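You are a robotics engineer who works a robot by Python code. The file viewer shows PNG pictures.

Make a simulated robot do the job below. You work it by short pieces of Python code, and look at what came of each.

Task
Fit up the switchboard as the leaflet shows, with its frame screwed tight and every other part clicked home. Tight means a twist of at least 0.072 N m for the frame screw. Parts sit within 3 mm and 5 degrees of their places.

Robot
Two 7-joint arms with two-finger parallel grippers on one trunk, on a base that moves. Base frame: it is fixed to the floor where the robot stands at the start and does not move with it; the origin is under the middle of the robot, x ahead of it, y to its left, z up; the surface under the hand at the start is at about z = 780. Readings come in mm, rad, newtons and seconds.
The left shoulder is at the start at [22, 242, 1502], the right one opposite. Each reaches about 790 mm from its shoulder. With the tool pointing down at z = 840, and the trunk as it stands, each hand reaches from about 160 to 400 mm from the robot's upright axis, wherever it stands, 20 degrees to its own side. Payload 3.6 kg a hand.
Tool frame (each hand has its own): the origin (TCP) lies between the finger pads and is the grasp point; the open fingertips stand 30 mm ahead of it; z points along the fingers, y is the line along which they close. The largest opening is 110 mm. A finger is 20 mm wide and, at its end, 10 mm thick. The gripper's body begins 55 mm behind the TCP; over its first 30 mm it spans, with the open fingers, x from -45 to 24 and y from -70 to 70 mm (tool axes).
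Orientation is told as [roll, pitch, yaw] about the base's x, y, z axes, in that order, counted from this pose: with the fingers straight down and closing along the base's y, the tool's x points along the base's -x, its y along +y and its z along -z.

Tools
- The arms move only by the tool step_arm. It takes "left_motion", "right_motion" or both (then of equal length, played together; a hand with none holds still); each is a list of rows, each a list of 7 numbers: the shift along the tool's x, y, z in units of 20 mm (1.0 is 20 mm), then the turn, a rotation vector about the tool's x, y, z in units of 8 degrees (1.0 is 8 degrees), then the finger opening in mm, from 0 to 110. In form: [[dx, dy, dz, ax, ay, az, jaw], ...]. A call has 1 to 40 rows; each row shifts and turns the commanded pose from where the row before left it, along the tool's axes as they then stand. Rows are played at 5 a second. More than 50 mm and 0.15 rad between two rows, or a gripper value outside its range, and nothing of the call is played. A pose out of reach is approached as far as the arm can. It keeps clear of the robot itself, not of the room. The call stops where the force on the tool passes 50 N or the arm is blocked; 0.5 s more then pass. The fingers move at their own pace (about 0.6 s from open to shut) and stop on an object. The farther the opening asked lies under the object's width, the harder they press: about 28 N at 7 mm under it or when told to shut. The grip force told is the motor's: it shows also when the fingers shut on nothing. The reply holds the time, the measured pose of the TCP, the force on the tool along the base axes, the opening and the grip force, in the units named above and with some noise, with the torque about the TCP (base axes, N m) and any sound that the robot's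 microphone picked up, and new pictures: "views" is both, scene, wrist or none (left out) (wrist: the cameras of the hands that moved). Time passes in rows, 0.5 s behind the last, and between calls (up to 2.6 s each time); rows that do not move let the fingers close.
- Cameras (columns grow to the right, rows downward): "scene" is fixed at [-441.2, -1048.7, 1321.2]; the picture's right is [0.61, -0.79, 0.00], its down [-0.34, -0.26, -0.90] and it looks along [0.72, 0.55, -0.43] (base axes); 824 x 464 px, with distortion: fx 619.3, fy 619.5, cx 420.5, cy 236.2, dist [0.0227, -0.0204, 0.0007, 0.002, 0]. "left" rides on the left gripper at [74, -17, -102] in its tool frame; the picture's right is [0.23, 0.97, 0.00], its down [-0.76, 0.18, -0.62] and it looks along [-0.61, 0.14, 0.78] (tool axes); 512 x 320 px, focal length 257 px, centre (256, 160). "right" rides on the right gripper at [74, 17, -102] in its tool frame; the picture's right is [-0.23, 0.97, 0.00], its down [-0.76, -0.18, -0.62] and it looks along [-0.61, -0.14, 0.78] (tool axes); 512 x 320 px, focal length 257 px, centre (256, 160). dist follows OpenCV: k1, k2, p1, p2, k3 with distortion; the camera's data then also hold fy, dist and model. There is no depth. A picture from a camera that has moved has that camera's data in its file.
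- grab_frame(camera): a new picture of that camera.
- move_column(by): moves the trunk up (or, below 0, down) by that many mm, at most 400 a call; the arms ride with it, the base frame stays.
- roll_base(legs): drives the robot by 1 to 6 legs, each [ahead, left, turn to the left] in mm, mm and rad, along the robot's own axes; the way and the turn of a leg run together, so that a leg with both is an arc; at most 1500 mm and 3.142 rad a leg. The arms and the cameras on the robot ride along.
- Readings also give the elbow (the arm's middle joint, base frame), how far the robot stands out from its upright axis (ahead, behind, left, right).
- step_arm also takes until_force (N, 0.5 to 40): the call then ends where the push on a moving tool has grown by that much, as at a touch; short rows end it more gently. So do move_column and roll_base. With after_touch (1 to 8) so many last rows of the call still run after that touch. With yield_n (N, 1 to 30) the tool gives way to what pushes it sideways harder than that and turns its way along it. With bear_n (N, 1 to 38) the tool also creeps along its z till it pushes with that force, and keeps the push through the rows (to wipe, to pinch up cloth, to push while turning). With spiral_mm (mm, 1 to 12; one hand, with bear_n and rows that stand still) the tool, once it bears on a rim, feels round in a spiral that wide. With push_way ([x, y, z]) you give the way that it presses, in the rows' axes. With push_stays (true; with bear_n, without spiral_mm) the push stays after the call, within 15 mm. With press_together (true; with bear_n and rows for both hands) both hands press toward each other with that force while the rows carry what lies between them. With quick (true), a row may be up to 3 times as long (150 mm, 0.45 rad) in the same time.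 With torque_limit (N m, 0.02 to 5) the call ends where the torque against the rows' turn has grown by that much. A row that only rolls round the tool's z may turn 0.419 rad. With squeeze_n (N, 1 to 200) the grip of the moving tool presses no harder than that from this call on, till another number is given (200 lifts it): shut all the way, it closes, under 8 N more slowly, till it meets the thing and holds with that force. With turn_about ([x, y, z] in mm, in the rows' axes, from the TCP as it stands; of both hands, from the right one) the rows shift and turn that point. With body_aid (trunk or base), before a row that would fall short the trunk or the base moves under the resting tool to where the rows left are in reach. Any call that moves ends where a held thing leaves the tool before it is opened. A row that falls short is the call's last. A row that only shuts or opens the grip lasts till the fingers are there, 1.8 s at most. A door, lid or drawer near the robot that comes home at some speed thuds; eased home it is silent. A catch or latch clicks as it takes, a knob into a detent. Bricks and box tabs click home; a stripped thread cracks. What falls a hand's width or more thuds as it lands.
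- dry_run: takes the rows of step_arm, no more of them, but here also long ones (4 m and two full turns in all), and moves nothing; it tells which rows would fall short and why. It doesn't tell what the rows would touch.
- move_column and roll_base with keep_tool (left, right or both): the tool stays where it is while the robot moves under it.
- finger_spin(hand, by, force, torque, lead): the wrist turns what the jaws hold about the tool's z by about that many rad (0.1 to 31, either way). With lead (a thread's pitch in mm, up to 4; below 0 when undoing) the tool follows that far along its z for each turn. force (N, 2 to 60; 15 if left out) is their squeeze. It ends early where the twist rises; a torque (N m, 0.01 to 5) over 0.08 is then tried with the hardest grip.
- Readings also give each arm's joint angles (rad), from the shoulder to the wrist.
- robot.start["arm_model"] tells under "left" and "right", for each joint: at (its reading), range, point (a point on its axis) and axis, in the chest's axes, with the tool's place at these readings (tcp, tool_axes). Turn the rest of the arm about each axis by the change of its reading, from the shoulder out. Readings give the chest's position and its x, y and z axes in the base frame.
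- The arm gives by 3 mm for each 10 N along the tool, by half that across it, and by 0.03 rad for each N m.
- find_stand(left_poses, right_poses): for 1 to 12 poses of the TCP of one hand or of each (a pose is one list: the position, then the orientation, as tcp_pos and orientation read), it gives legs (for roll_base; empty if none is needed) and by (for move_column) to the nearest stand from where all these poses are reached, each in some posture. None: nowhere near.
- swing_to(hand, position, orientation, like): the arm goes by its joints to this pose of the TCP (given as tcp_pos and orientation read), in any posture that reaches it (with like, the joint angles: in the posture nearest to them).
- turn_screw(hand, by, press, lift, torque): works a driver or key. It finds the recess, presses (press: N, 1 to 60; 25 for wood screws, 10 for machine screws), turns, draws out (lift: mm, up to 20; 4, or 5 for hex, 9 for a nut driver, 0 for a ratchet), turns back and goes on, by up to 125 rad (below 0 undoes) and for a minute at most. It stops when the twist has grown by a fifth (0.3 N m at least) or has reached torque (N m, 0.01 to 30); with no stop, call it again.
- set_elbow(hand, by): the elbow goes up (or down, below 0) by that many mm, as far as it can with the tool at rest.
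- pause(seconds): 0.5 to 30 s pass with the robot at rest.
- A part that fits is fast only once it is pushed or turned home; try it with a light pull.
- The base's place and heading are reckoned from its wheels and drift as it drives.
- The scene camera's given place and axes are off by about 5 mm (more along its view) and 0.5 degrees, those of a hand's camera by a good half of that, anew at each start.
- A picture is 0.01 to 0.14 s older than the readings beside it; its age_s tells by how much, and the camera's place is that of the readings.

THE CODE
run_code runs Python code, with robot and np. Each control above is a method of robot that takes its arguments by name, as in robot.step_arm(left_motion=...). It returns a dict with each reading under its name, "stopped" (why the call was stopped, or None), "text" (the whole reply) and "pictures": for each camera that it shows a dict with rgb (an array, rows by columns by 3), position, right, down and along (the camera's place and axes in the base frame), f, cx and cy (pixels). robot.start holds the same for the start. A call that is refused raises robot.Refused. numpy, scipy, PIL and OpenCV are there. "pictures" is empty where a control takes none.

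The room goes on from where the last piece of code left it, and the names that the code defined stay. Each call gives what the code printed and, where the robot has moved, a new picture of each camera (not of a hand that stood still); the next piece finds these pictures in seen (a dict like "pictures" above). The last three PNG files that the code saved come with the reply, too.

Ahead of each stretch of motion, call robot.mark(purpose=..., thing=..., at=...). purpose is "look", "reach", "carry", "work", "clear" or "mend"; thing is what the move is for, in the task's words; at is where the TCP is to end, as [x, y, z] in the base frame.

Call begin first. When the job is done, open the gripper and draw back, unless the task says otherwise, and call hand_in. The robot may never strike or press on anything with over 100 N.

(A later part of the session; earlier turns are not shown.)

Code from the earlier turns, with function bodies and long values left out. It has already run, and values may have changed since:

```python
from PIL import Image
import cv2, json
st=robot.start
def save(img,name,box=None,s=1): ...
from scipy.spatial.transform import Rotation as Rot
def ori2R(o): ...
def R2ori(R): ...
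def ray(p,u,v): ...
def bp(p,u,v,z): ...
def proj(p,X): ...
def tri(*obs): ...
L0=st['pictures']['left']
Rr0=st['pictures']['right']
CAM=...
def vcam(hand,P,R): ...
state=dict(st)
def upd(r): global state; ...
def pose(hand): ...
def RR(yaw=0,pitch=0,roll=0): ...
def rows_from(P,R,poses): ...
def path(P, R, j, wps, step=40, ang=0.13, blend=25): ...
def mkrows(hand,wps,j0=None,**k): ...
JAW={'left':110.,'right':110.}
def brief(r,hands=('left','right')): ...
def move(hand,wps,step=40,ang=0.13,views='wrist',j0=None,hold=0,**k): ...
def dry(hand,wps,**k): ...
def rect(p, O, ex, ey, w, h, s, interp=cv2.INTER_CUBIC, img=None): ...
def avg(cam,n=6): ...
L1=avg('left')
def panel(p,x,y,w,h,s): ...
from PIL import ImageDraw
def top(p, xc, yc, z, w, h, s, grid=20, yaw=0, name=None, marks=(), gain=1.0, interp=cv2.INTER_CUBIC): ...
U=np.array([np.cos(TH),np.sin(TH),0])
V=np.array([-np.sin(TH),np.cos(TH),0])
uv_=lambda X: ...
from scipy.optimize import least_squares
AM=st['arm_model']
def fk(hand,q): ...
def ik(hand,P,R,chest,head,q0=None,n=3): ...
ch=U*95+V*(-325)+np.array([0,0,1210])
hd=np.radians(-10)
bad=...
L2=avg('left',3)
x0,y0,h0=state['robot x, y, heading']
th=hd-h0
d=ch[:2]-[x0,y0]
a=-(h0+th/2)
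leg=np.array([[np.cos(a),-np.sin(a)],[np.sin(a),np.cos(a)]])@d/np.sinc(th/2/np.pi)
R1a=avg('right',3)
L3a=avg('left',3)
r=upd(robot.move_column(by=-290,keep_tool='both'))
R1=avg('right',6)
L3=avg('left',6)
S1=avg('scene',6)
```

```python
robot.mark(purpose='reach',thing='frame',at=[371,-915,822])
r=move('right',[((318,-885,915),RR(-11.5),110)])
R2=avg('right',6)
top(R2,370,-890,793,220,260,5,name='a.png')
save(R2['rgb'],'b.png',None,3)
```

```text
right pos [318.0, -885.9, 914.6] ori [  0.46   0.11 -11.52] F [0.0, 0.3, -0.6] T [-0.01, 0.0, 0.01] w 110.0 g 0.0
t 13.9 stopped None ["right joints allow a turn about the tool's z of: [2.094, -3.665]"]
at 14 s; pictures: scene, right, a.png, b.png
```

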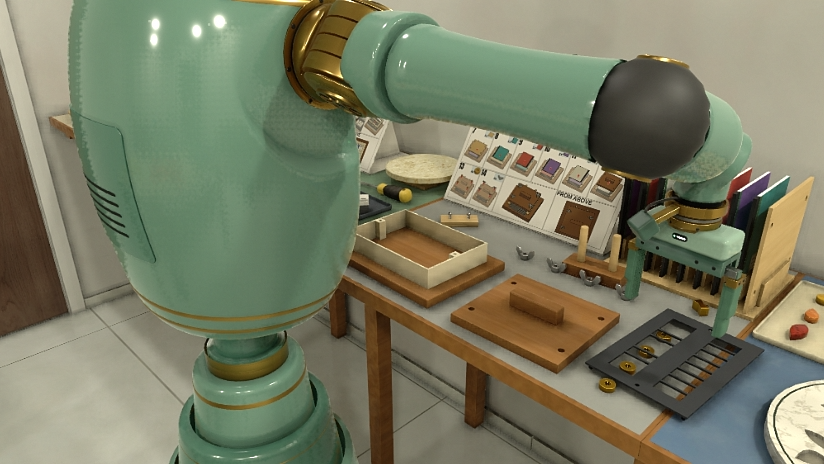

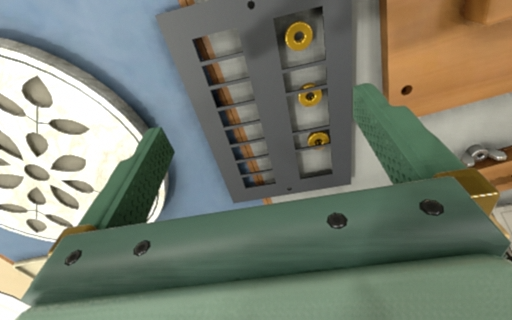

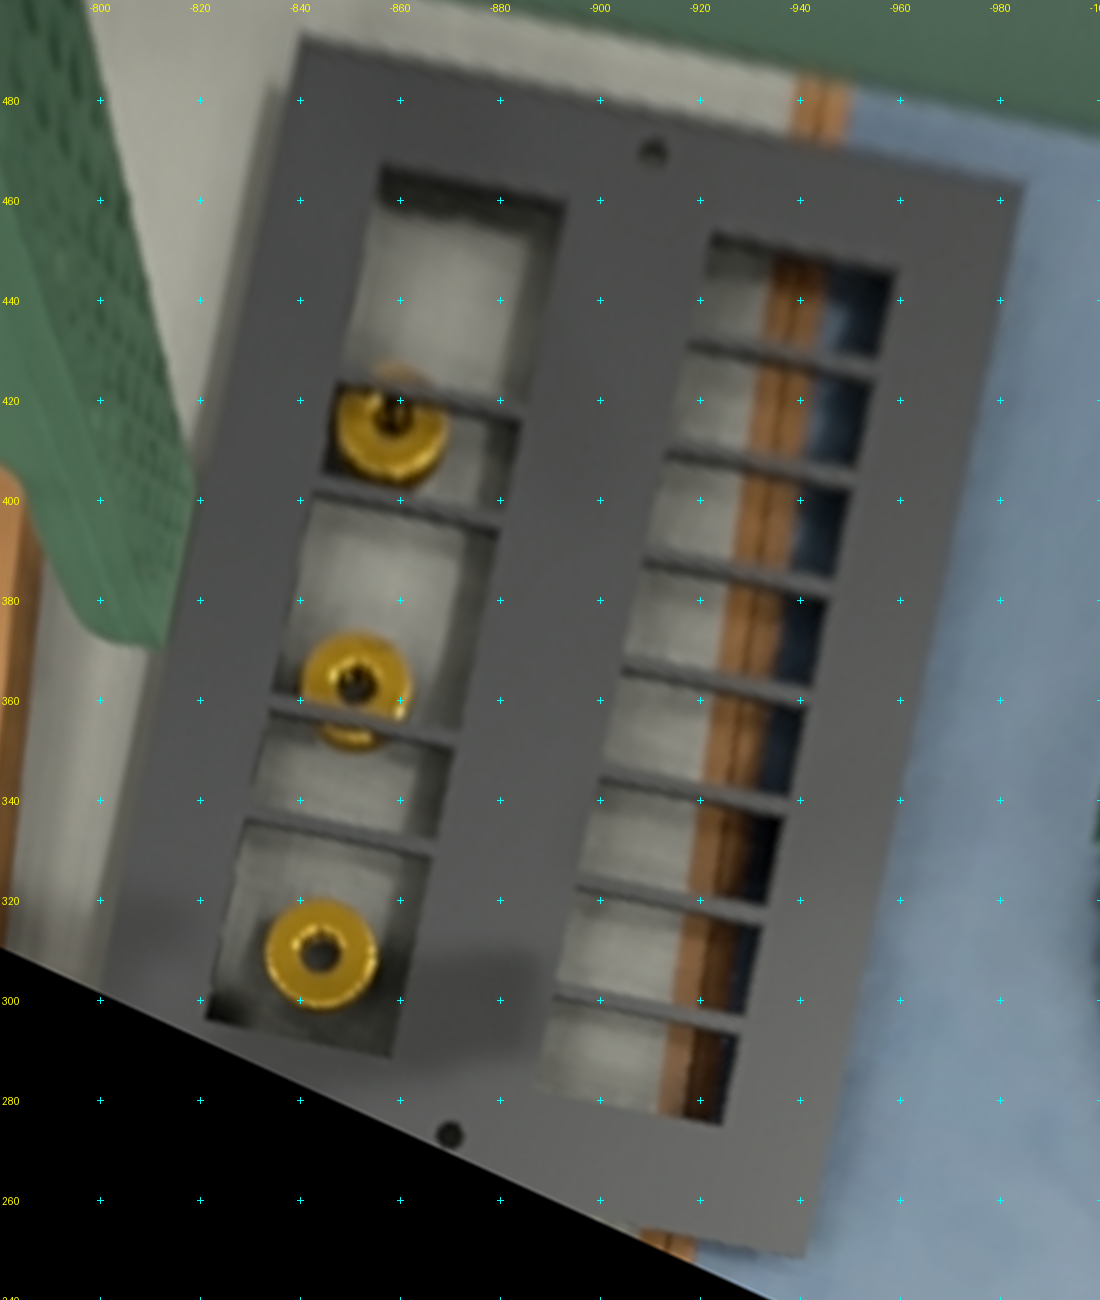

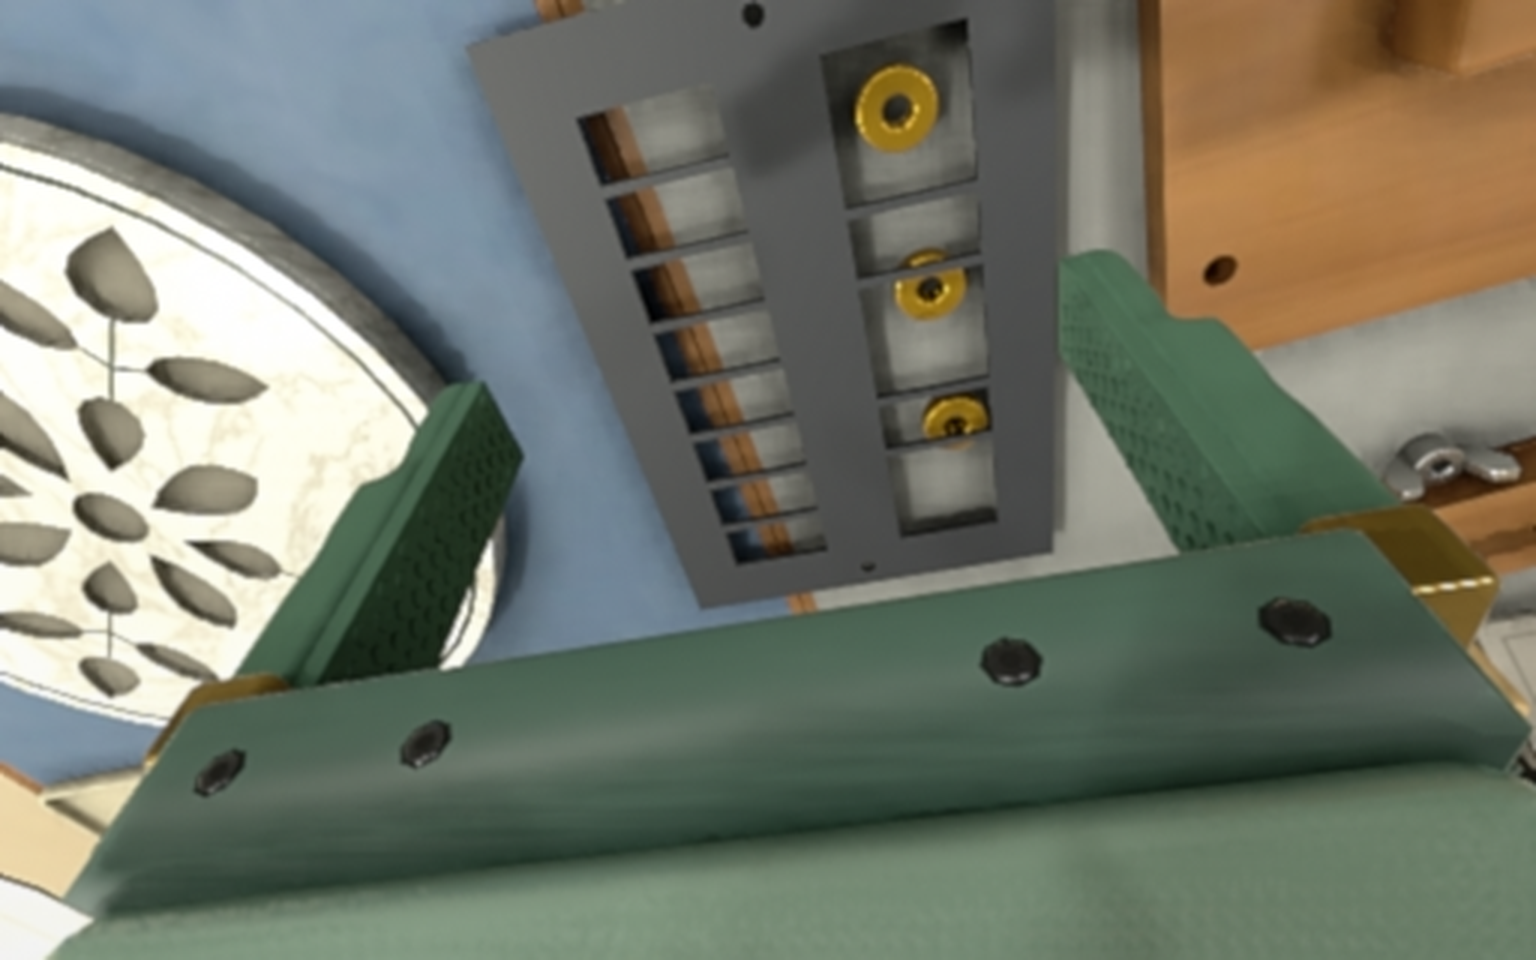

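```python
def crop(p,box,s,name=None,pts=(),lines=(),gain=1.0,ticks=5):
    a=np.asarray(p['rgb'])
    if gain!=1: a=np.clip(255*(a/255.)**(1/gain),0,255).astype(np.uint8)
    im=Image.fromarray(a).crop(box).resize(((box[2]-box[0])*s,(box[3]-box[1])*s),Image.BICUBIC);d=ImageDraw.Draw(im)
    f=lambda q:((q[0]+.5-box[0])*s,(q[1]+.5-box[1])*s)
    for u in range(box[0],box[2]):
        if u%ticks==0: x=f((u,0))[0];d.line([x,0,x,6],fill=(255,255,0));d.text((x-8,7),str(u),fill=(255,255,0))
    for v in range(box[1],box[3]):
        if v%ticks==0: y=f((0,v))[1];d.line([0,y,6,y],fill=(255,255,0));d.text((8,y-5),str(v),fill=(255,255,0))
    for q in pts:
        x,y=f(q);d.line([x-5,y,x+5,y],fill=(255,0,255));d.line([x,y-5,x,y+5],fill=(255,0,255))
    for l in lines: d.line([f(q) for q in l],fill=(255,0,255))
    if name: im.save(name)
    return im
def hcat(ims,name):
    W=sum(i.width for i in ims);Hh=max(i.height for i in ims);o=Image.new('RGB',(W,Hh));x=0
    for i in ims:o.paste(i,(x,0));x+=i.width
    o.save(name)
# nominal mounts from the readings
for h in('left','right'):
    ps=[];
    for i in range(10):
        g=robot.grab_frame(camera=h);p=g['pictures'][h]
        if i==0: print(g.keys())
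        if h+'_tcp_pos' in g:
            P=np.array(g[h+'_tcp_pos']);R=ori2R(g[h+'_orientation'])
            ps.append(np.r_[R.T@(p['position']-P),R.T@p['right']*100,R.T@p['down']*100,R.T@p['along']*100,P,p['position']])
        else: ps.append(np.r_[p['position'],p['right']*100,p['along']*100])
    print(h,np.mean(ps,0),'\n',np.std(ps,0))
def fing(h,w=110):
    c=vcam(h,np.zeros(3),np.eye(3));L=[]
    for s in(-1,1):
        y=s*w/2;L.append(proj(c,[(10,y,0),(10,y,30),(-10,y,30),(-10,y,0)]));L.append(proj(c,[(10,y,30),(10,y+s*10,30),(10,y+s*10,10)]))
    return L
hcat([crop(R2,(125,115,190,190),10,lines=fing('right'),gain=1.4),crop(R1,(340,70,405,145),10,lines=fing('right'),gain=1.4)],'a.png')
hcat([crop(L3,(110,70,175,145),10,lines=fing('left'),gain=1.4),crop(L1,(325,115,390,190),10,lines=fing('left'),gain=1.4)],'b.png')
print(fing('right'),fing('left'))
```

```text
dict_keys(['stopped', 'text', 'taken', 'pictures'])
left [ 365.   -112.   1132.7    -5.19   99.86    0.02   62.15    3.24  -78.27] 
 [0. 0. 0. 0. 0. 0. 0. 0. 0.]
dict_keys(['stopped', 'text', 'taken', 'pictures'])
right [ 248.2  -855.4  1019.5    41.61   90.94    0.46   56.55  -25.49  -78.44] 
 [0. 0. 0. 0. 0. 0. 0. 0. 0.]
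[array([[144.99, 155.94],
       [162.1 , 125.  ],
       [176.13, 151.42],
       [162.83, 184.1 ]]), array([[162.1 , 125.  ],
       [146.67, 128.28],
       [134.28, 147.9 ]]), array([[373.11, 111.14],
       [353.  ,  84.36],
       [352.94, 116.86],
       [371.09, 147.14]]), array([[353.  ,  84.36],
       [372.54,  80.2 ],
       [387.78,  96.55]])] [array([[138.89, 111.14],
       [159.  ,  84.36],
       [159.06, 116.86],
       [140.91, 147.14]]), array([[159.  ,  84.36],
       [139.46,  80.2 ],
       [124.22,  96.55]]), array([[367.01, 155.94],
       [349.9 , 125.  ],
       [335.87, 151.42],
       [349.17, 184.1 ]]), array([[349.9 , 125.  ],
       [365.33, 128.28],
       [377.72, 147.9 ]])]
at 14 s; pictures: a.png, b.png
```

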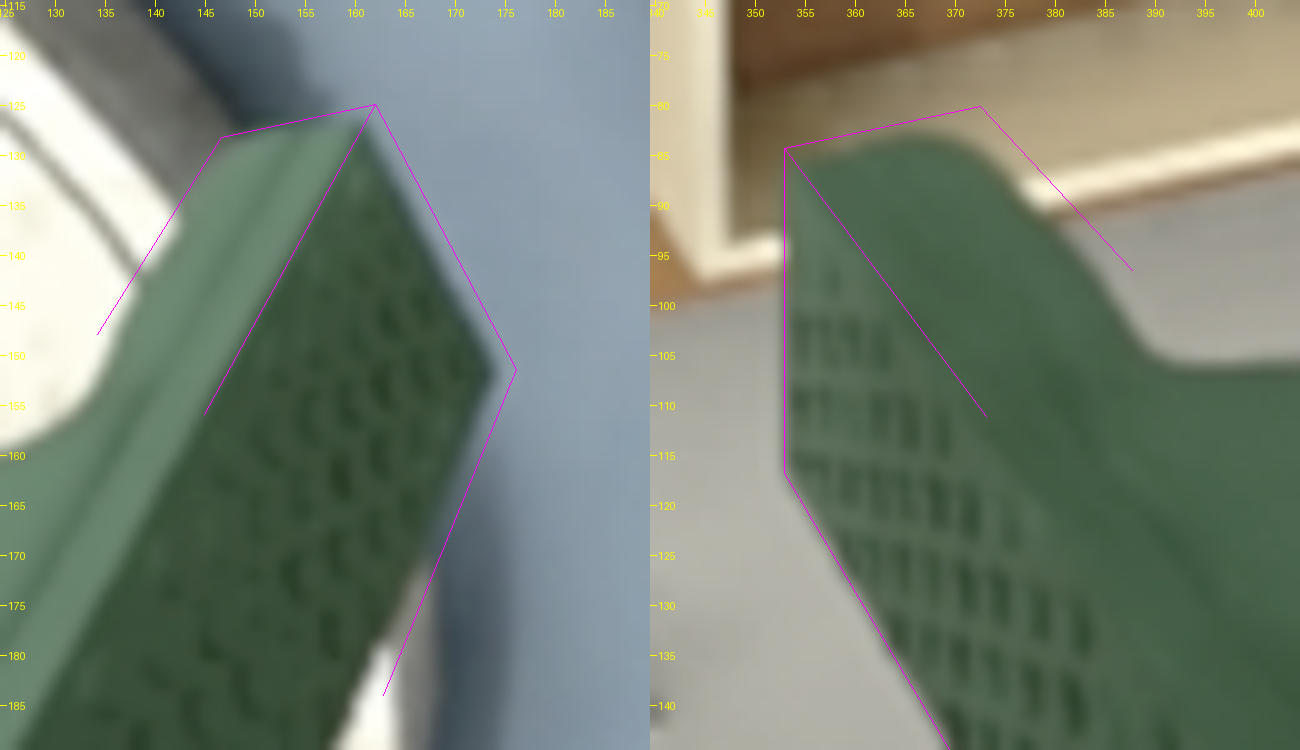

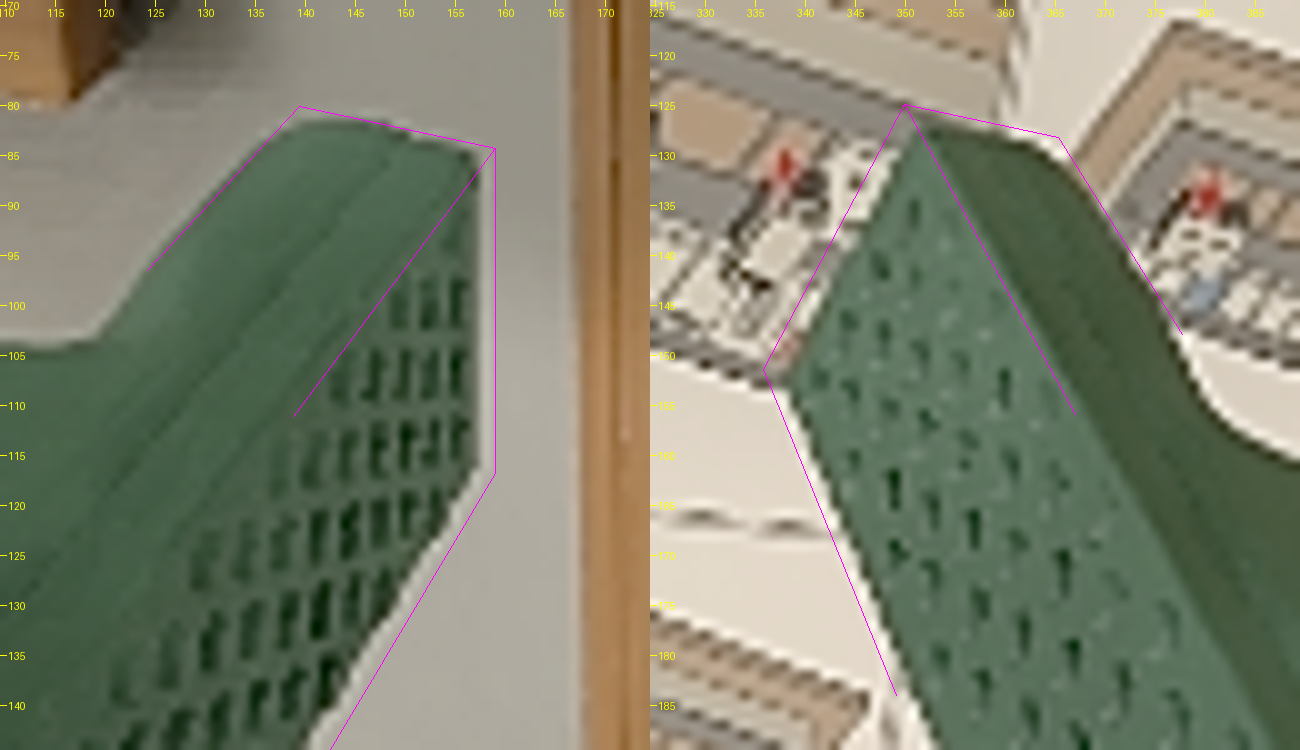

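```python
g=robot.grab_frame(camera='right');print(g['text'],g['taken'])
g2=robot.grab_frame(camera='right');print(np.abs(g['pictures']['right']['rgb'].astype(int)-g2['pictures']['right']['rgb']).mean())
def mount(p,P,o):
    R=ori2R(o);return np.r_[R.T@(p['position']-np.array(P)),R.T@p['right']*100,R.T@p['along']*100]
print('R0',mount(Rr0,st['right_tcp_pos'],st['right_orientation']))
print('R1a',mount(R1a,[357.4,-601.1,1002.1],[0,-.001,-.171]))
print('R1',mount(R1,[357.7,-601.4,1002.4],[0,-.001,-.171]))
print('R2',mount(R2,r['right_tcp_pos'],r['right_orientation']))
print('R2r',mount(r['pictures']['right'],r['right_tcp_pos'],r['right_orientation']))
print('L0',mount(L0,st['left_tcp_pos'],st['left_orientation']))
print('L1',mount(L1,[569.3,173.8,999.3],np.radians([.2,-40,-27.9])))
print('L2',mount(L2,[351.2,292,1031.1],np.radians([.06,-.17,-.11])))
print('L3a',mount(L3a,[440.9,-106.9,1031.6],[-.001,0,-.177]))
print('L3',mount(L3,[440.1,-107.7,1031.5],[-.001,0,-.177]))
print('L3n',mount(robot.grab_frame(camera='left')['pictures']['left'],r['left_tcp_pos'],r['left_orientation']))
print(r['pictures']['right']['position'],R2['position'],r['pictures']['right']['along']*100,R2['along']*100)
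print(r['text'])
```

```text
taken 
5.395731608072917
R0 [  73.5    15.5  -104.29  -22.64   97.4     0.01  -60.62  -14.09   78.27]
R1a [  71.78   17.83 -105.67  -22.82   97.36    0.08  -60.66  -14.3    78.21]
R1 [  71.86   17.71 -105.67  -22.82   97.36    0.06  -60.68  -14.28   78.2 ]
R2 [  74.69   16.79 -104.62  -22.62   97.42    0.27  -60.66  -14.31   78.21]
R2r [  74.69   16.79 -104.62  -22.62   97.42    0.27  -60.66  -14.31   78.21]
L0 [  72.88  -17.57 -102.9    22.83   97.36   -0.07  -60.62   14.27   78.24]
L1 [  74.72  -16.44 -104.01   22.63   97.41    0.03  -60.75   14.1    78.17]
L2 [  74.86  -17.04 -102.44   22.56   97.43    0.28  -60.6    13.8    78.33]
L3a [  74.18  -18.14 -101.08   22.69   97.39   -0.1   -60.61   14.2    78.26]
L3 [  73.38  -17.49 -101.68   22.72   97.38   -0.12  -60.63   14.24   78.24]
L3n [  73.29  -17.48 -101.68   22.69   97.39   -0.12  -60.61   14.21   78.26]
[ 248.2 -855.4 1019.5] [ 248.2 -855.4 1019.5] [ 56.55 -25.49 -78.44] [ 56.55 -25.49 -78.44]
time_s: 13.9
left_tcp_pos: [440.2, -107.8, 1031.0]
left_orientation: [-0.001, 0.0, -0.177]
left_ft_force: [-0.6, -0.3, 0.3]
left_wrist_torque: [-0.02, 0.01, 0.0]
left_grip_width: 110.1
left_grip_force: 0.1
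left_joint angles: [0.887, 1.075, -0.597, 2.328, 2.525, -2.602, 2.114]
left_elbow: [322.7, 133.2, 1106.7]
right_tcp_pos: [318.0, -885.9, 914.6]
right_orientation: [0.008, 0.002, -0.201]
right_ft_force: [0.0, 0.3, -0.6]
right_wrist_torque: [-0.01, 0.0, 0.01]
right_grip_width: 110.0
right_grip_force: 0.0
right_joint angles: [1.072, 1.557, -1.286, 1.854, 1.899, -1.482, 0.768]
right_elbow: [42.0, -897.0, 1199.6]
right joints allow a turn about the tool's z of: [2.094, -3.665]
trunk travel left (down, up): [-326.0, 437.0]
robot x, y, heading: [45.4, -333.3, -0.176]
stands out: [423.0, 302.0, 584.0, 612.0]
chest position: [88.8, -342.7, 1214.6]
chest axes: [[0.9775, -0.1707, -0.124], [0.172, 0.9851, 0.0], [0.1221, -0.0213, 0.9923]]
at 14 s; pictures: none, as the robot has not moved
```

```python
from scipy.ndimage import map_coordinates, gaussian_filter
def gmask(h,w=110,grow=3):
    c=vcam(h,np.zeros(3),np.eye(3));m=np.zeros((320,512),np.uint8)
    def hull(pts): cv2.fillConvexPoly(m,cv2.convexHull(proj(c,pts).astype(np.int32)),1)
    for s in(-1,1):
        y=s*w/2
        hull([(x,y+s*t,z) for x in(-10,10) for t in(0,10) for z in(30,0)])
        hull([(x,y+s*t,z) for x in(-10.5,10.5) for t,z in((0,5),(17,5),(0,-55),(20,-55))])
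    body=np.array([(0,160),(55,158),(55,175),(450,231),(512,280),(512,320),(0,320)])
    if h=='right': body=body*[-1,1]+[512,0]
    cv2.fillPoly(m,[body.astype(np.int32)],1)
    return cv2.dilate(m,np.ones((2*grow+1,)*2,np.uint8))>0
def edges(p,segs,rng=3.0,mask=None,ds=3.0,thr=4,trim=1.0,sig=0.6):
    # segs: (A,B[,polarity]); gives for sample points (segment, t, found pixel)
    img=np.asarray(p['rgb']).astype(float);ch=[gaussian_filter(img[...,k],sig) for k in range(3)];out=[]
    o=np.arange(-rng-1,rng+1.01,0.25)
    for i,sg in enumerate(segs):
        A,B=np.array(sg[0],float),np.array(sg[1],float);Ln=np.linalg.norm(B-A)
        if (A-p['position'])@p['along']<20 or (B-p['position'])@p['along']<20: continue
        n=max(1,int((Ln-2*trim)/ds));ts=(trim+(np.arange(n)+.5)/n*(Ln-2*trim))/Ln if Ln>2.5*trim else np.array([.5])
        ab=proj(p,[A,B]);t=ab[1]-ab[0];t/=np.linalg.norm(t);nn=np.array([-t[1],t[0]])
        for s,q in zip(ts,proj(p,A+ts[:,None]*(B-A))):
            if not(3<q[0]<img.shape[1]-4 and 3<q[1]<img.shape[0]-4): continue
            if mask is not None and mask[int(q[1]),int(q[0])]: continue
            pr=np.mean([[map_coordinates(c,[q[1]+o*nn[1]+k*t[1],q[0]+o*nn[0]+k*t[0]],order=1,mode='nearest') for c in ch] for k in(-1,0,1)],0)
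            gr=(pr[:,4:]-pr[:,:-4]);oo=o[2:-2]
            g=np.sqrt((gr**2).mean(0)) if len(sg)<3 or not sg[2] else np.maximum(0,gr.mean(0)*sg[2])
            pk=[k for k in range(1,len(g)-1) if g[k]>=g[k-1] and g[k]>g[k+1] and g[k]>thr]
            if not pk: continue
            k=max(pk,key=lambda k:g[k]*np.exp(-.5*(oo[k]/(rng*.7))**2))
            a,b=max(0,k-4),min(len(g),k+5);ww=np.maximum(g[a:b]-.6*g[k],0)
            out.append((i,s,*(q+nn*(ww@oo[a:b])/ww.sum()),g[k]))
    return np.array(out).reshape(-1,5)
def eres(p,segs,E):
    if len(E)==0: return np.zeros(0)
    idx=E[:,0].astype(int);A=np.array([s[0] for s in segs],float)[idx];B=np.array([s[1] for s in segs],float)[idx]
    X=A+E[:,1:2]*(B-A);a=proj(p,X);b=proj(p,X+(B-A)*0.01);t=b-a;t/=np.linalg.norm(t,axis=1)[:,None]
    d=E[:,2:4]-a;return d[:,1]*t[:,0]-d[:,0]*t[:,1]
def T(x,y,z,yaw,rx=0,ry=0):
    Rm=Rot.from_euler('xyz',[rx,ry,yaw],degrees=True).as_matrix();t=np.array([x,y,z],float)
    return lambda q:np.array(q,float)@Rm.T+t
def rsegs(x0,x1,y0,y1,z=0,pol=0):
    c=[(x0,y0,z),(x1,y0,z),(x1,y1,z),(x0,y1,z)];return [(c[i],c[(i+1)%4],pol) for i in range(4)]
def csegs(x,y,r,z=0,n=8,pol=0):
    a=np.arange(n+1)*2*np.pi/n;r=r/np.cos(np.pi/n);c=[(x+r*np.cos(t),y+r*np.sin(t),z) for t in a];return [(c[i],c[i+1],pol) for i in range(n)]
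def place(segs,Tf):
    A=Tf([s[0] for s in segs]);B=Tf([s[1] for s in segs]);return [(a,b,s[2] if len(s)>2 else 0) for a,b,s in zip(A,B,segs)]
# frame axes: x toward the row of eight, y along the rows
def frame_segs(g):
    Lf,Wf,pit,rib,wl,ro,hd_,hr=g
    s=rsegs(-Wf/2,Wf/2,-Lf/2,Lf/2)
    for k in range(8): y=(k-3.5)*pit;s+=rsegs(ro-wl/2,ro+wl/2,y-pit/2+rib/2,y+pit/2-rib/2)
    for y,n in((-3,2),(-1.5,1),(0,2),(1.5,1),(3,2)): s+=rsegs(-ro-wl/2,-ro+wl/2,(y-n/2)*pit+rib/2,(y+n/2)*pit-rib/2)
    return s+csegs(0,hd_/2,hr)+csegs(0,-hd_/2,hr)
def draw(p,segs,name,box=None,s=3,gain=1.0,E=None):
    box=box or (0,0,p['rgb'].shape[1],p['rgb'].shape[0])
    return crop(p,box,s,name,lines=[proj(p,[a[0],a[1]]) for a in segs if (np.array(a[0])-p['position'])@p['along']>10 and (np.array(a[1])-p['position'])@p['along']>10],gain=gain,ticks=20 if s<8 else 5)
def fit(model,x0,pics,masks,rngs=(4,2.5,1.5),prior=None,**k):
    x=np.array(x0,float)
    for rg in rngs:
        Es=[edges(p,model(x,i),rg,m,**k) for i,(p,m) in enumerate(zip(pics,masks))]
        def f(x): return np.concatenate([eres(p,model(x,i),E) for i,(p,E) in enumerate(zip(pics,Es))]+([prior(x)] if prior else []))
        s=least_squares(f,x,loss='cauchy',f_scale=0.4);x=s.x
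    print('n',[len(E) for E in Es],'median res',np.median(np.abs(s.fun)).round(2))
    return x
MR=gmask('right');ML=gmask('left')
x=fit(lambda x,i:place(frame_segs(x[4:]),T(*x[:4])),[371,-890.5,793,-101.6,220,148,22.5,3,37.5,34,201,2.5],[R1,R2],[MR,MR],rngs=(2.5,2,1.5));print(x)
FG=x[4:].copy()
for p in(R1,R2,R1a): print(fit(lambda x,i:place(frame_segs(FG),T(*x)),[*x[:4],0,0],[p],[MR],rngs=(2,1.5)))
print(fit(lambda x,i:place(frame_segs(FG),T(*x)),[349,-895,793,-101.6,0,0],[S1],[None],rngs=(3,2,1.5)))
draw(R2,place(frame_segs(FG),T(*x[:4])),'a.png',(140,0,380,220),5)
FP=x[:4].copy()
```

```text
n [557, 633] median res 0.21
[ 372.19 -890.66  790.8  -101.67  221.88  150.67   22.43    2.71   38.24
   33.91  202.27    2.57]
n [555] median res 0.23
[ 373.42 -893.05  788.41 -101.5     0.05   -0.52]
n [634] median res 0.17
[ 372.06 -890.62  791.   -101.7    -0.13    0.  ]
n [556] median res 0.22
[ 373.59 -893.13  788.22 -101.45    0.09   -0.55]
n [735] median res 0.33
[ 354.14 -895.21  789.03 -101.45   -0.7    -0.38]
at 14 s; pictures: a.png
```

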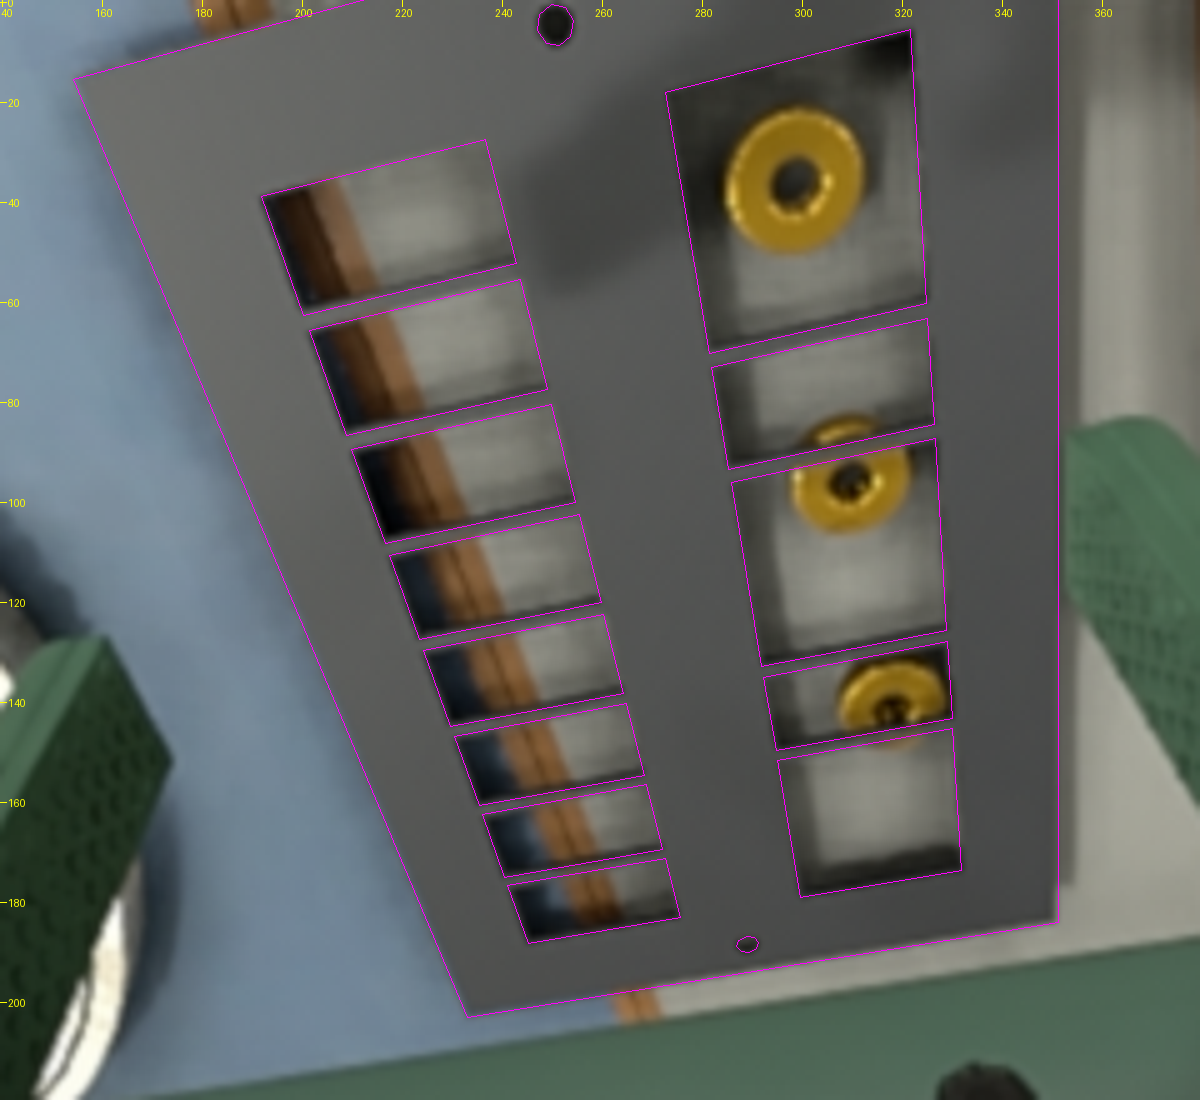

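```python
def nomR(h):
    c=CAM[h];M=np.stack([c['right'],c['down'],c['along']],1);u,_,vt=np.linalg.svd(M);return u@vt
def camR(p):
    M=np.stack([p['right'],p['down'],p['along']],1);u,_,vt=np.linalg.svd(M);return u@vt
def handpose(h,p):
    R=camR(p)@nomR(h).T;return np.array(p['position'])-R@CAM[h]['p'],R
PICS={}
def snap(h,name=None,n=6):
    p=avg(h,n);p['hand']=h;p['tcp']=pose(h);p['w']=state[h+'_grip_width']
    if name: PICS[name]=p
    return p
G=T(*FP)([30.2,6,0]);print(G)
r=move('right',[((G[0],G[1],832),RR(FP[3]+90),100)],step=25)
R3=snap('right','R3')
print(handpose('right',R3)[0],np.degrees(R2ori(handpose('right',R3)[1])))
x=fit(lambda x,i:place(frame_segs(FG),T(*x)),[*FP,0,0],[R3],[gmask('right',100)],rngs=(5,3,1.5));print(x)
draw(R3,place(frame_segs(FG),T(*x)),'a.png',(100,0,420,220),4)
```

```text
[ 371.96 -921.45  790.8 ]
right pos [370.8, -920.0, 832.4] ori [ -0.46  -0.11 -11.52] F [0.4, -0.7, 0.8] T [0.0, 0.01, 0.01] w 99.8 g 0.1
t 15.5 stopped None ["right joints allow a turn about the tool's z of: [2.443, -3.491]"]
[ 373.08 -919.99  836.48] [ -0.41  -0.12 -11.52]
n [301] median res 0.29
[ 371.16 -889.51  793.11 -101.69    0.26    0.1 ]
at 16 s; pictures: scene, right, a.png
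```

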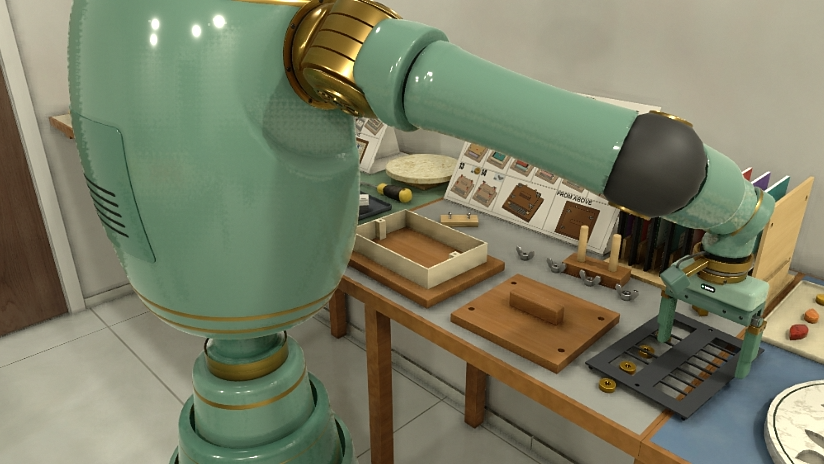

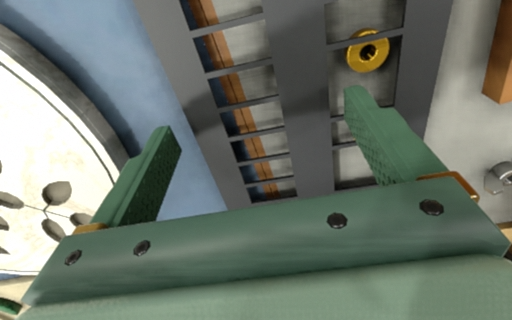

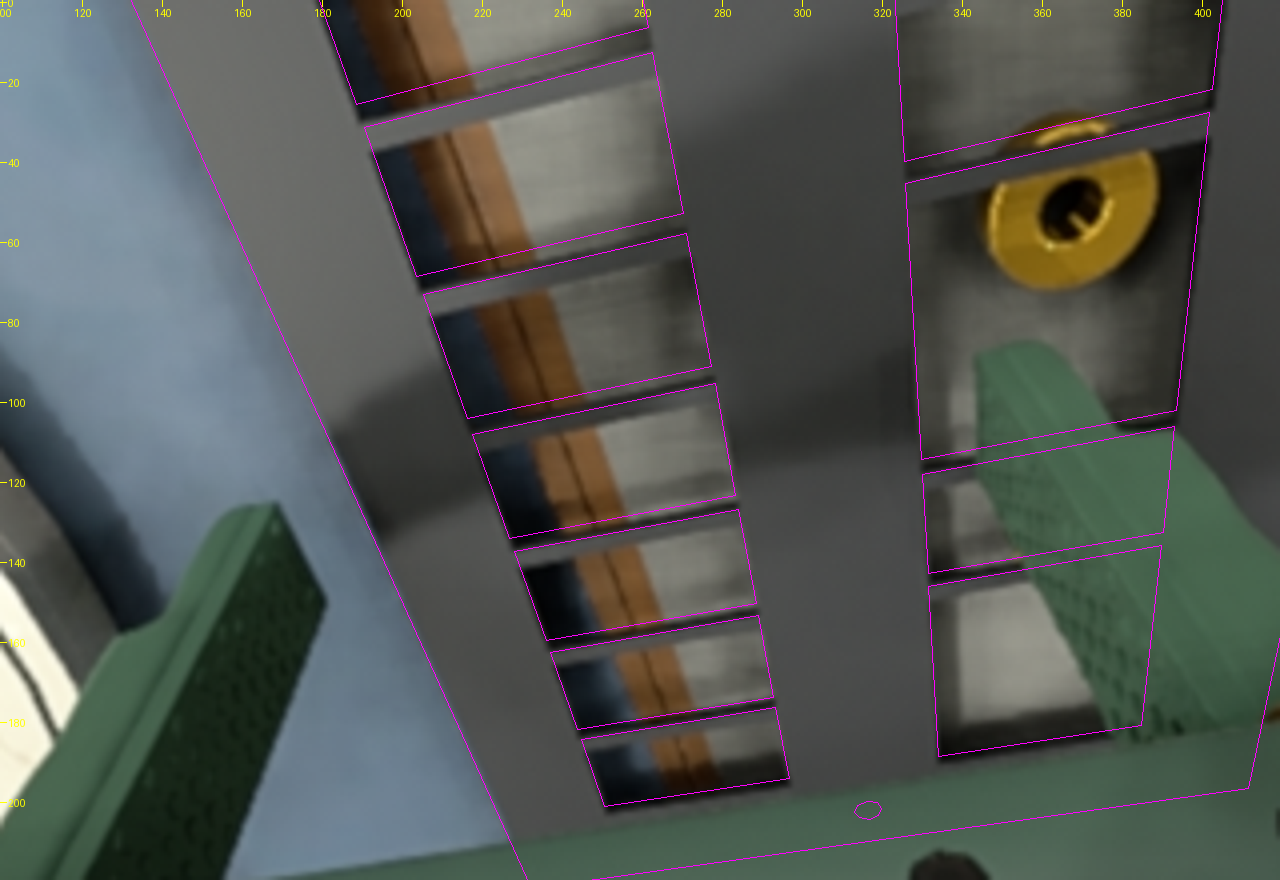

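```python
def recam(p,P,R,h,dm=np.zeros(6)):
    q=dict(p);M=R@Rot.from_rotvec(np.radians(dm[3:6])).as_matrix()@nomR(h)
    q['position']=np.array(P)+R@(CAM[h]['p']+dm[:3]);q['right'],q['down'],q['along']=M.T;return q
R1.update(hand='right',tcp=(np.array([357.7,-601.4,1002.4]),ori2R([0,-.001,-.171])),w=110)
R2.update(hand='right',tcp=(np.array([318,-885.9,914.6]),ori2R([.008,.002,-.201])),w=110)
FG=FG*22.5/FG[2];print(FG)
for p,x0 in((R1,[373.4,-893,788,-101.6]),(R2,[372,-890.6,790.5,-101.7]),(R3,[374.3,-890,792.3,-101.7])):
    x=fit(lambda x,i:place(frame_segs(FG),T(*x)),[*x0,0,0],[p],[gmask('right',p['w'])],rngs=(2.5,2,1.5))
    Pc,Rc=handpose('right',p);print('cam',x,'tcp-based',x[:3]-Pc+p['tcp'][0])
draw(R3,place(frame_segs(FG),T(*x)),'a.png',(100,0,420,220),4)
```

```text
[222.59 151.15  22.5    2.72  38.36  34.01 202.92   2.58]
n [551] median res 0.24
cam [ 373.73 -893.76  787.73 -101.48    0.07   -0.45] tcp-based [ 371.49 -893.96  784.01]
n [634] median res 0.18
cam [ 372.46 -890.74  790.27 -101.7    -0.13    0.  ] tcp-based [ 373.2  -890.47  787.62]
n [331] median res 0.24
cam [ 374.15 -890.08  792.65 -101.69    0.2     0.07] tcp-based [ 371.87 -890.08  788.57]
at 16 s; pictures: a.png
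```

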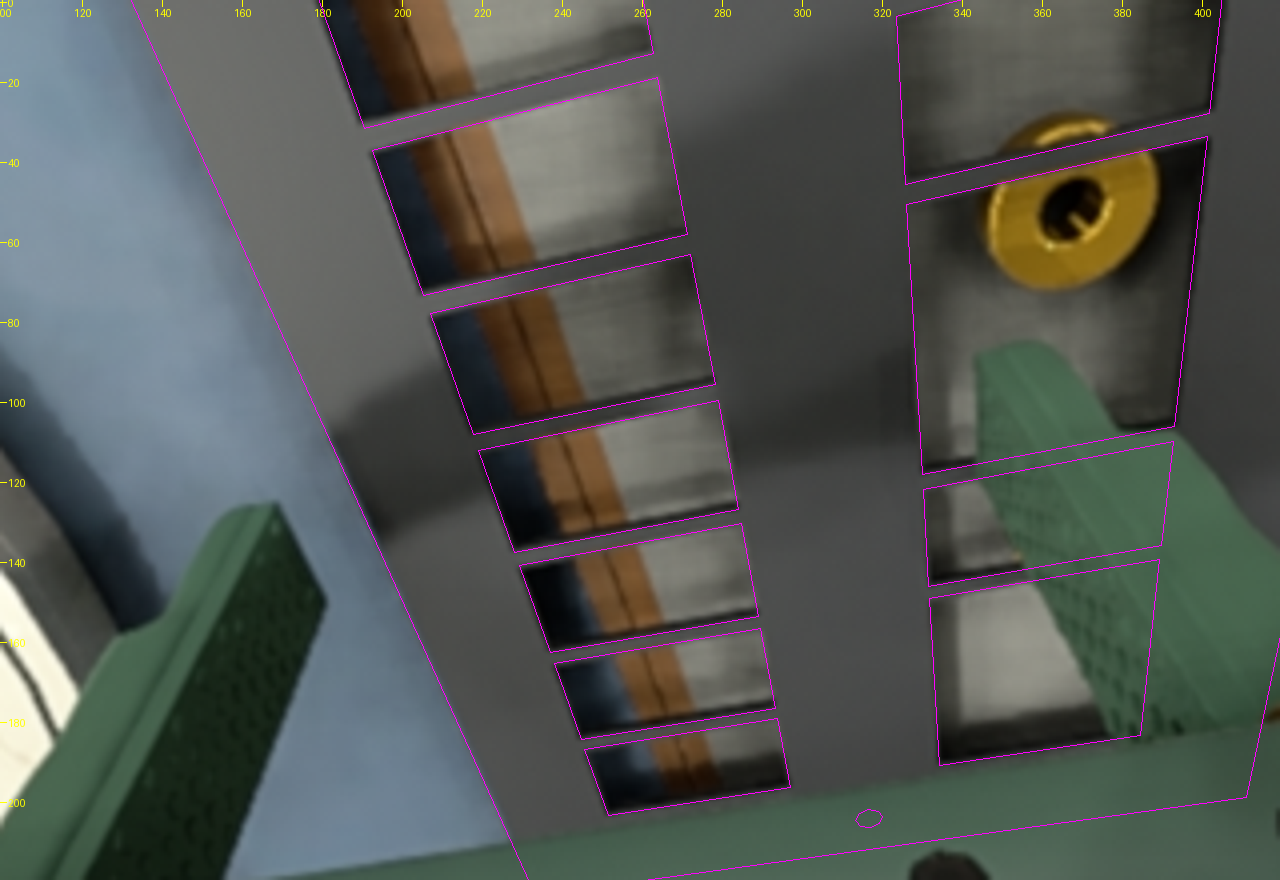

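```python
def finger_segs(w,dw=0):
    s=[]
    for sg in(-1,1):
        y=sg*(w+dw)/2
        s+=[((10,y,30),(-10,y,30),0),((-10,y,29),(-10,y,-15),0),((10,y+sg*.5,30),(10,y+sg*5,30),0)]
    return s
def toolcam(p,h,dm): return recam(p,np.zeros(3),np.eye(3),h,dm)
def joint(pics,h,x0,src,rngs=(3,2,1.5)):
    n=len(pics);x=np.r_[x0,np.zeros(6*n)]
    def cams(x):
        o=[]
        for i,p in enumerate(pics):
            Pc,Rc=handpose(h,p);P=p['tcp'][0] if src=='tcp' else Pc;d=x[12+6*i:18+6*i]
            o.append(recam(p,P+d[:3],Rot.from_rotvec(np.radians(d[3:])).as_matrix()@Rc,h,x[:6]))
        return o
    mod=lambda x:place(frame_segs(FG*x[10]),T(*x[6:10]))
    Es=[]
    for p,x1 in zip(pics,FITS): Es.append(edges(p,place(frame_segs(FG),T(*x1)),1.5,gmask(h,p['w'])))
    for rg in rngs:
        Fs=[edges(toolcam(p,h,x[:6]),finger_segs(p['w'],x[11]),rg,None,ds=2) for p in pics]
        def f(x):
            m=mod(x)
            return np.concatenate([eres(c,m,E)*.5 for c,E in zip(cams(x),Es)]+[eres(toolcam(p,h,x[:6]),finger_segs(p['w'],x[11]),F)*.5 for p,F in zip(pics,Fs)]+[x[:3]/2,x[3:6]/.3,[x[11]/1.0],(x[12:].reshape(-1,6)/[.8,.8,.8,.08,.08,.08]).ravel()])
        s=least_squares(f,x,loss='soft_l1',f_scale=1);x=s.x
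    print(src,'cost',s.cost,'mount',x[:6],'frame',x[6:10],'pitch',22.5*x[10],'dw',x[11]);print(x[12:].reshape(-1,6));return x
FITS=[[373.73,-893.76,787.73,-101.48,.07,-.45],[372.46,-890.74,790.27,-101.7,-.13,0],[374.15,-890.08,792.65,-101.69,.2,.07]]
for src in('cam','tcp'): xj=joint([R1,R2,R3],'right',[0,0,0,0,0,0,372,-890,790,-101.7,1,0],src)
draw(toolcam(R3,'right',xj[:6]),finger_segs(R3['w'],xj[11]),'a.png',(140,70,400,200),5)
```

```text
cam cost 51.129732383828895 mount [-0.11  0.65  0.53  0.01 -0.09 -0.03] frame [ 373.42 -889.56  792.01 -101.67] pitch 22.34372020361065 dw 0.8758341045137541
[[-0.2  -0.21  0.35 -0.01  0.   -0.02]
 [ 1.18  0.35  0.44  0.   -0.03  0.01]
 [-0.58 -0.12 -1.5   0.    0.01  0.  ]]
tcp cost 49.719608385802225 mount [-0.11  0.54  0.52  0.02 -0.08 -0.1 ] frame [ 371.88 -889.35  789.26 -101.59] pitch 22.29581725874762 dw 0.8764155949868526
[[ 0.22 -0.37  0.56 -0.02 -0.01 -0.  ]
 [-0.72  0.22 -0.06  0.   -0.    0.01]
 [ 0.36  0.12 -0.47  0.01  0.01  0.  ]]
at 16 s; pictures: a.png
```

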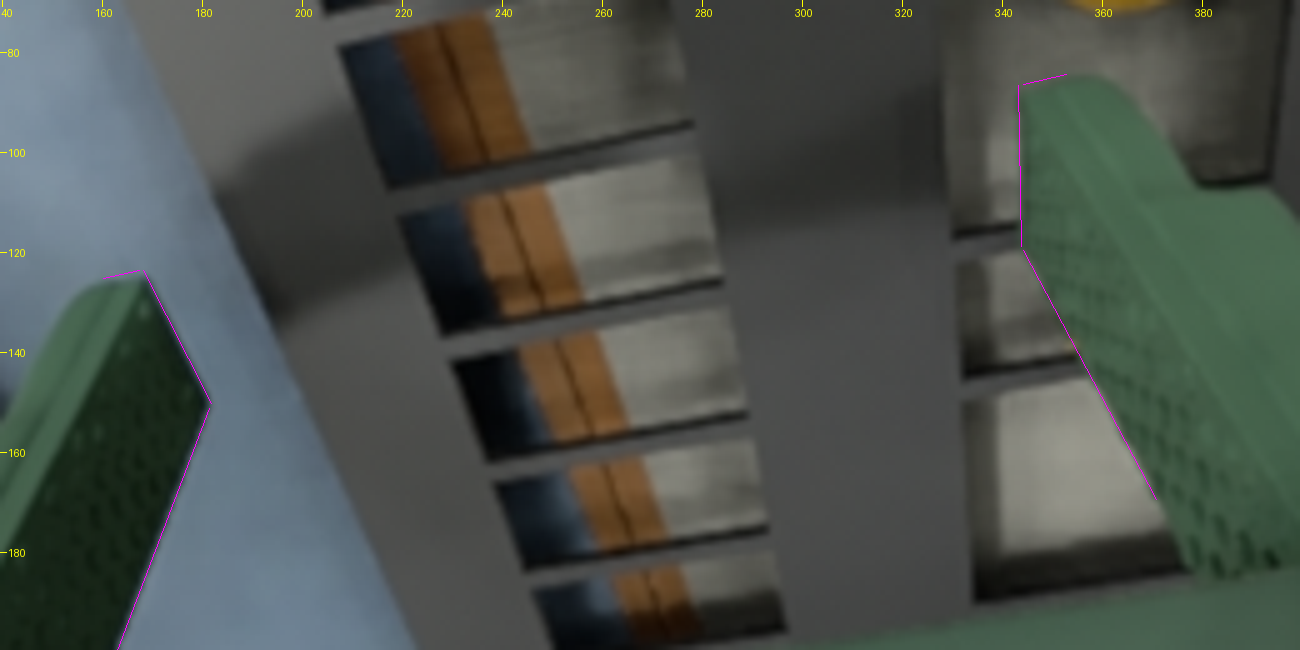

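```python
DM={'right':xj[:6].copy(),'left':np.zeros(6)};FG=FG*xj[10];print(FG)
Rg=RR(-11.6)
r=move('right',[((371.5,-920,814.4),Rg,98)],step=10,until_force=4,views='none')
if not r['stopped']:
    r=upd(robot.step_arm(right_motion=[[0,0,0,0,0,0,75]],squeeze_n=22,views='wrist'));JAW['right']=75;brief(r,('right',))
R4=snap('right','R4')
def tcam(p): return toolcam(p,p['hand'],DM[p['hand']])
def wcam(p):
    h=p['hand'];return recam(p,p['tcp'][0],handpose(h,p)[1],h,DM[h])
x=fit(lambda x,i:place(frame_segs(FG),T(*x)),[371.9,-889.4,789.3,-101.6,0,0],[wcam(R4)],[gmask('right',R4['w'])],rngs=(2.5,2,1.5));print(x)
draw(wcam(R4),place(frame_segs(FG),T(*x)),'a.png',(100,0,420,220),4)
```

```text
[220.57 149.78  22.3    2.69  38.02  33.7  201.07   2.56]
right pos [373.5, -920.2, 815.0] ori [ -0.11   0.4  -11.52] F [-0.3, -0.1, -0.1] T [0.0, -0.04, 0.01] w 97.8 g 0.0
t 16.7 stopped None ["right joints allow a turn about the tool's z of: [2.443, -3.491]"]
right pos [373.0, -920.1, 815.2] ori [ -0.11   0.4  -11.8 ] F [-0.4, -0.6, -0.3] T [0.0, -0.02, -0.01] w 89.1 g 20.0
t 17.9 stopped None ["right joints allow a turn about the tool's z of: [2.443, -3.491]"]
n [282] median res 0.5
[ 371.64 -889.15  790.9  -101.37   -1.95   -0.33]
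at 18 s; pictures: scene, right, a.png
```

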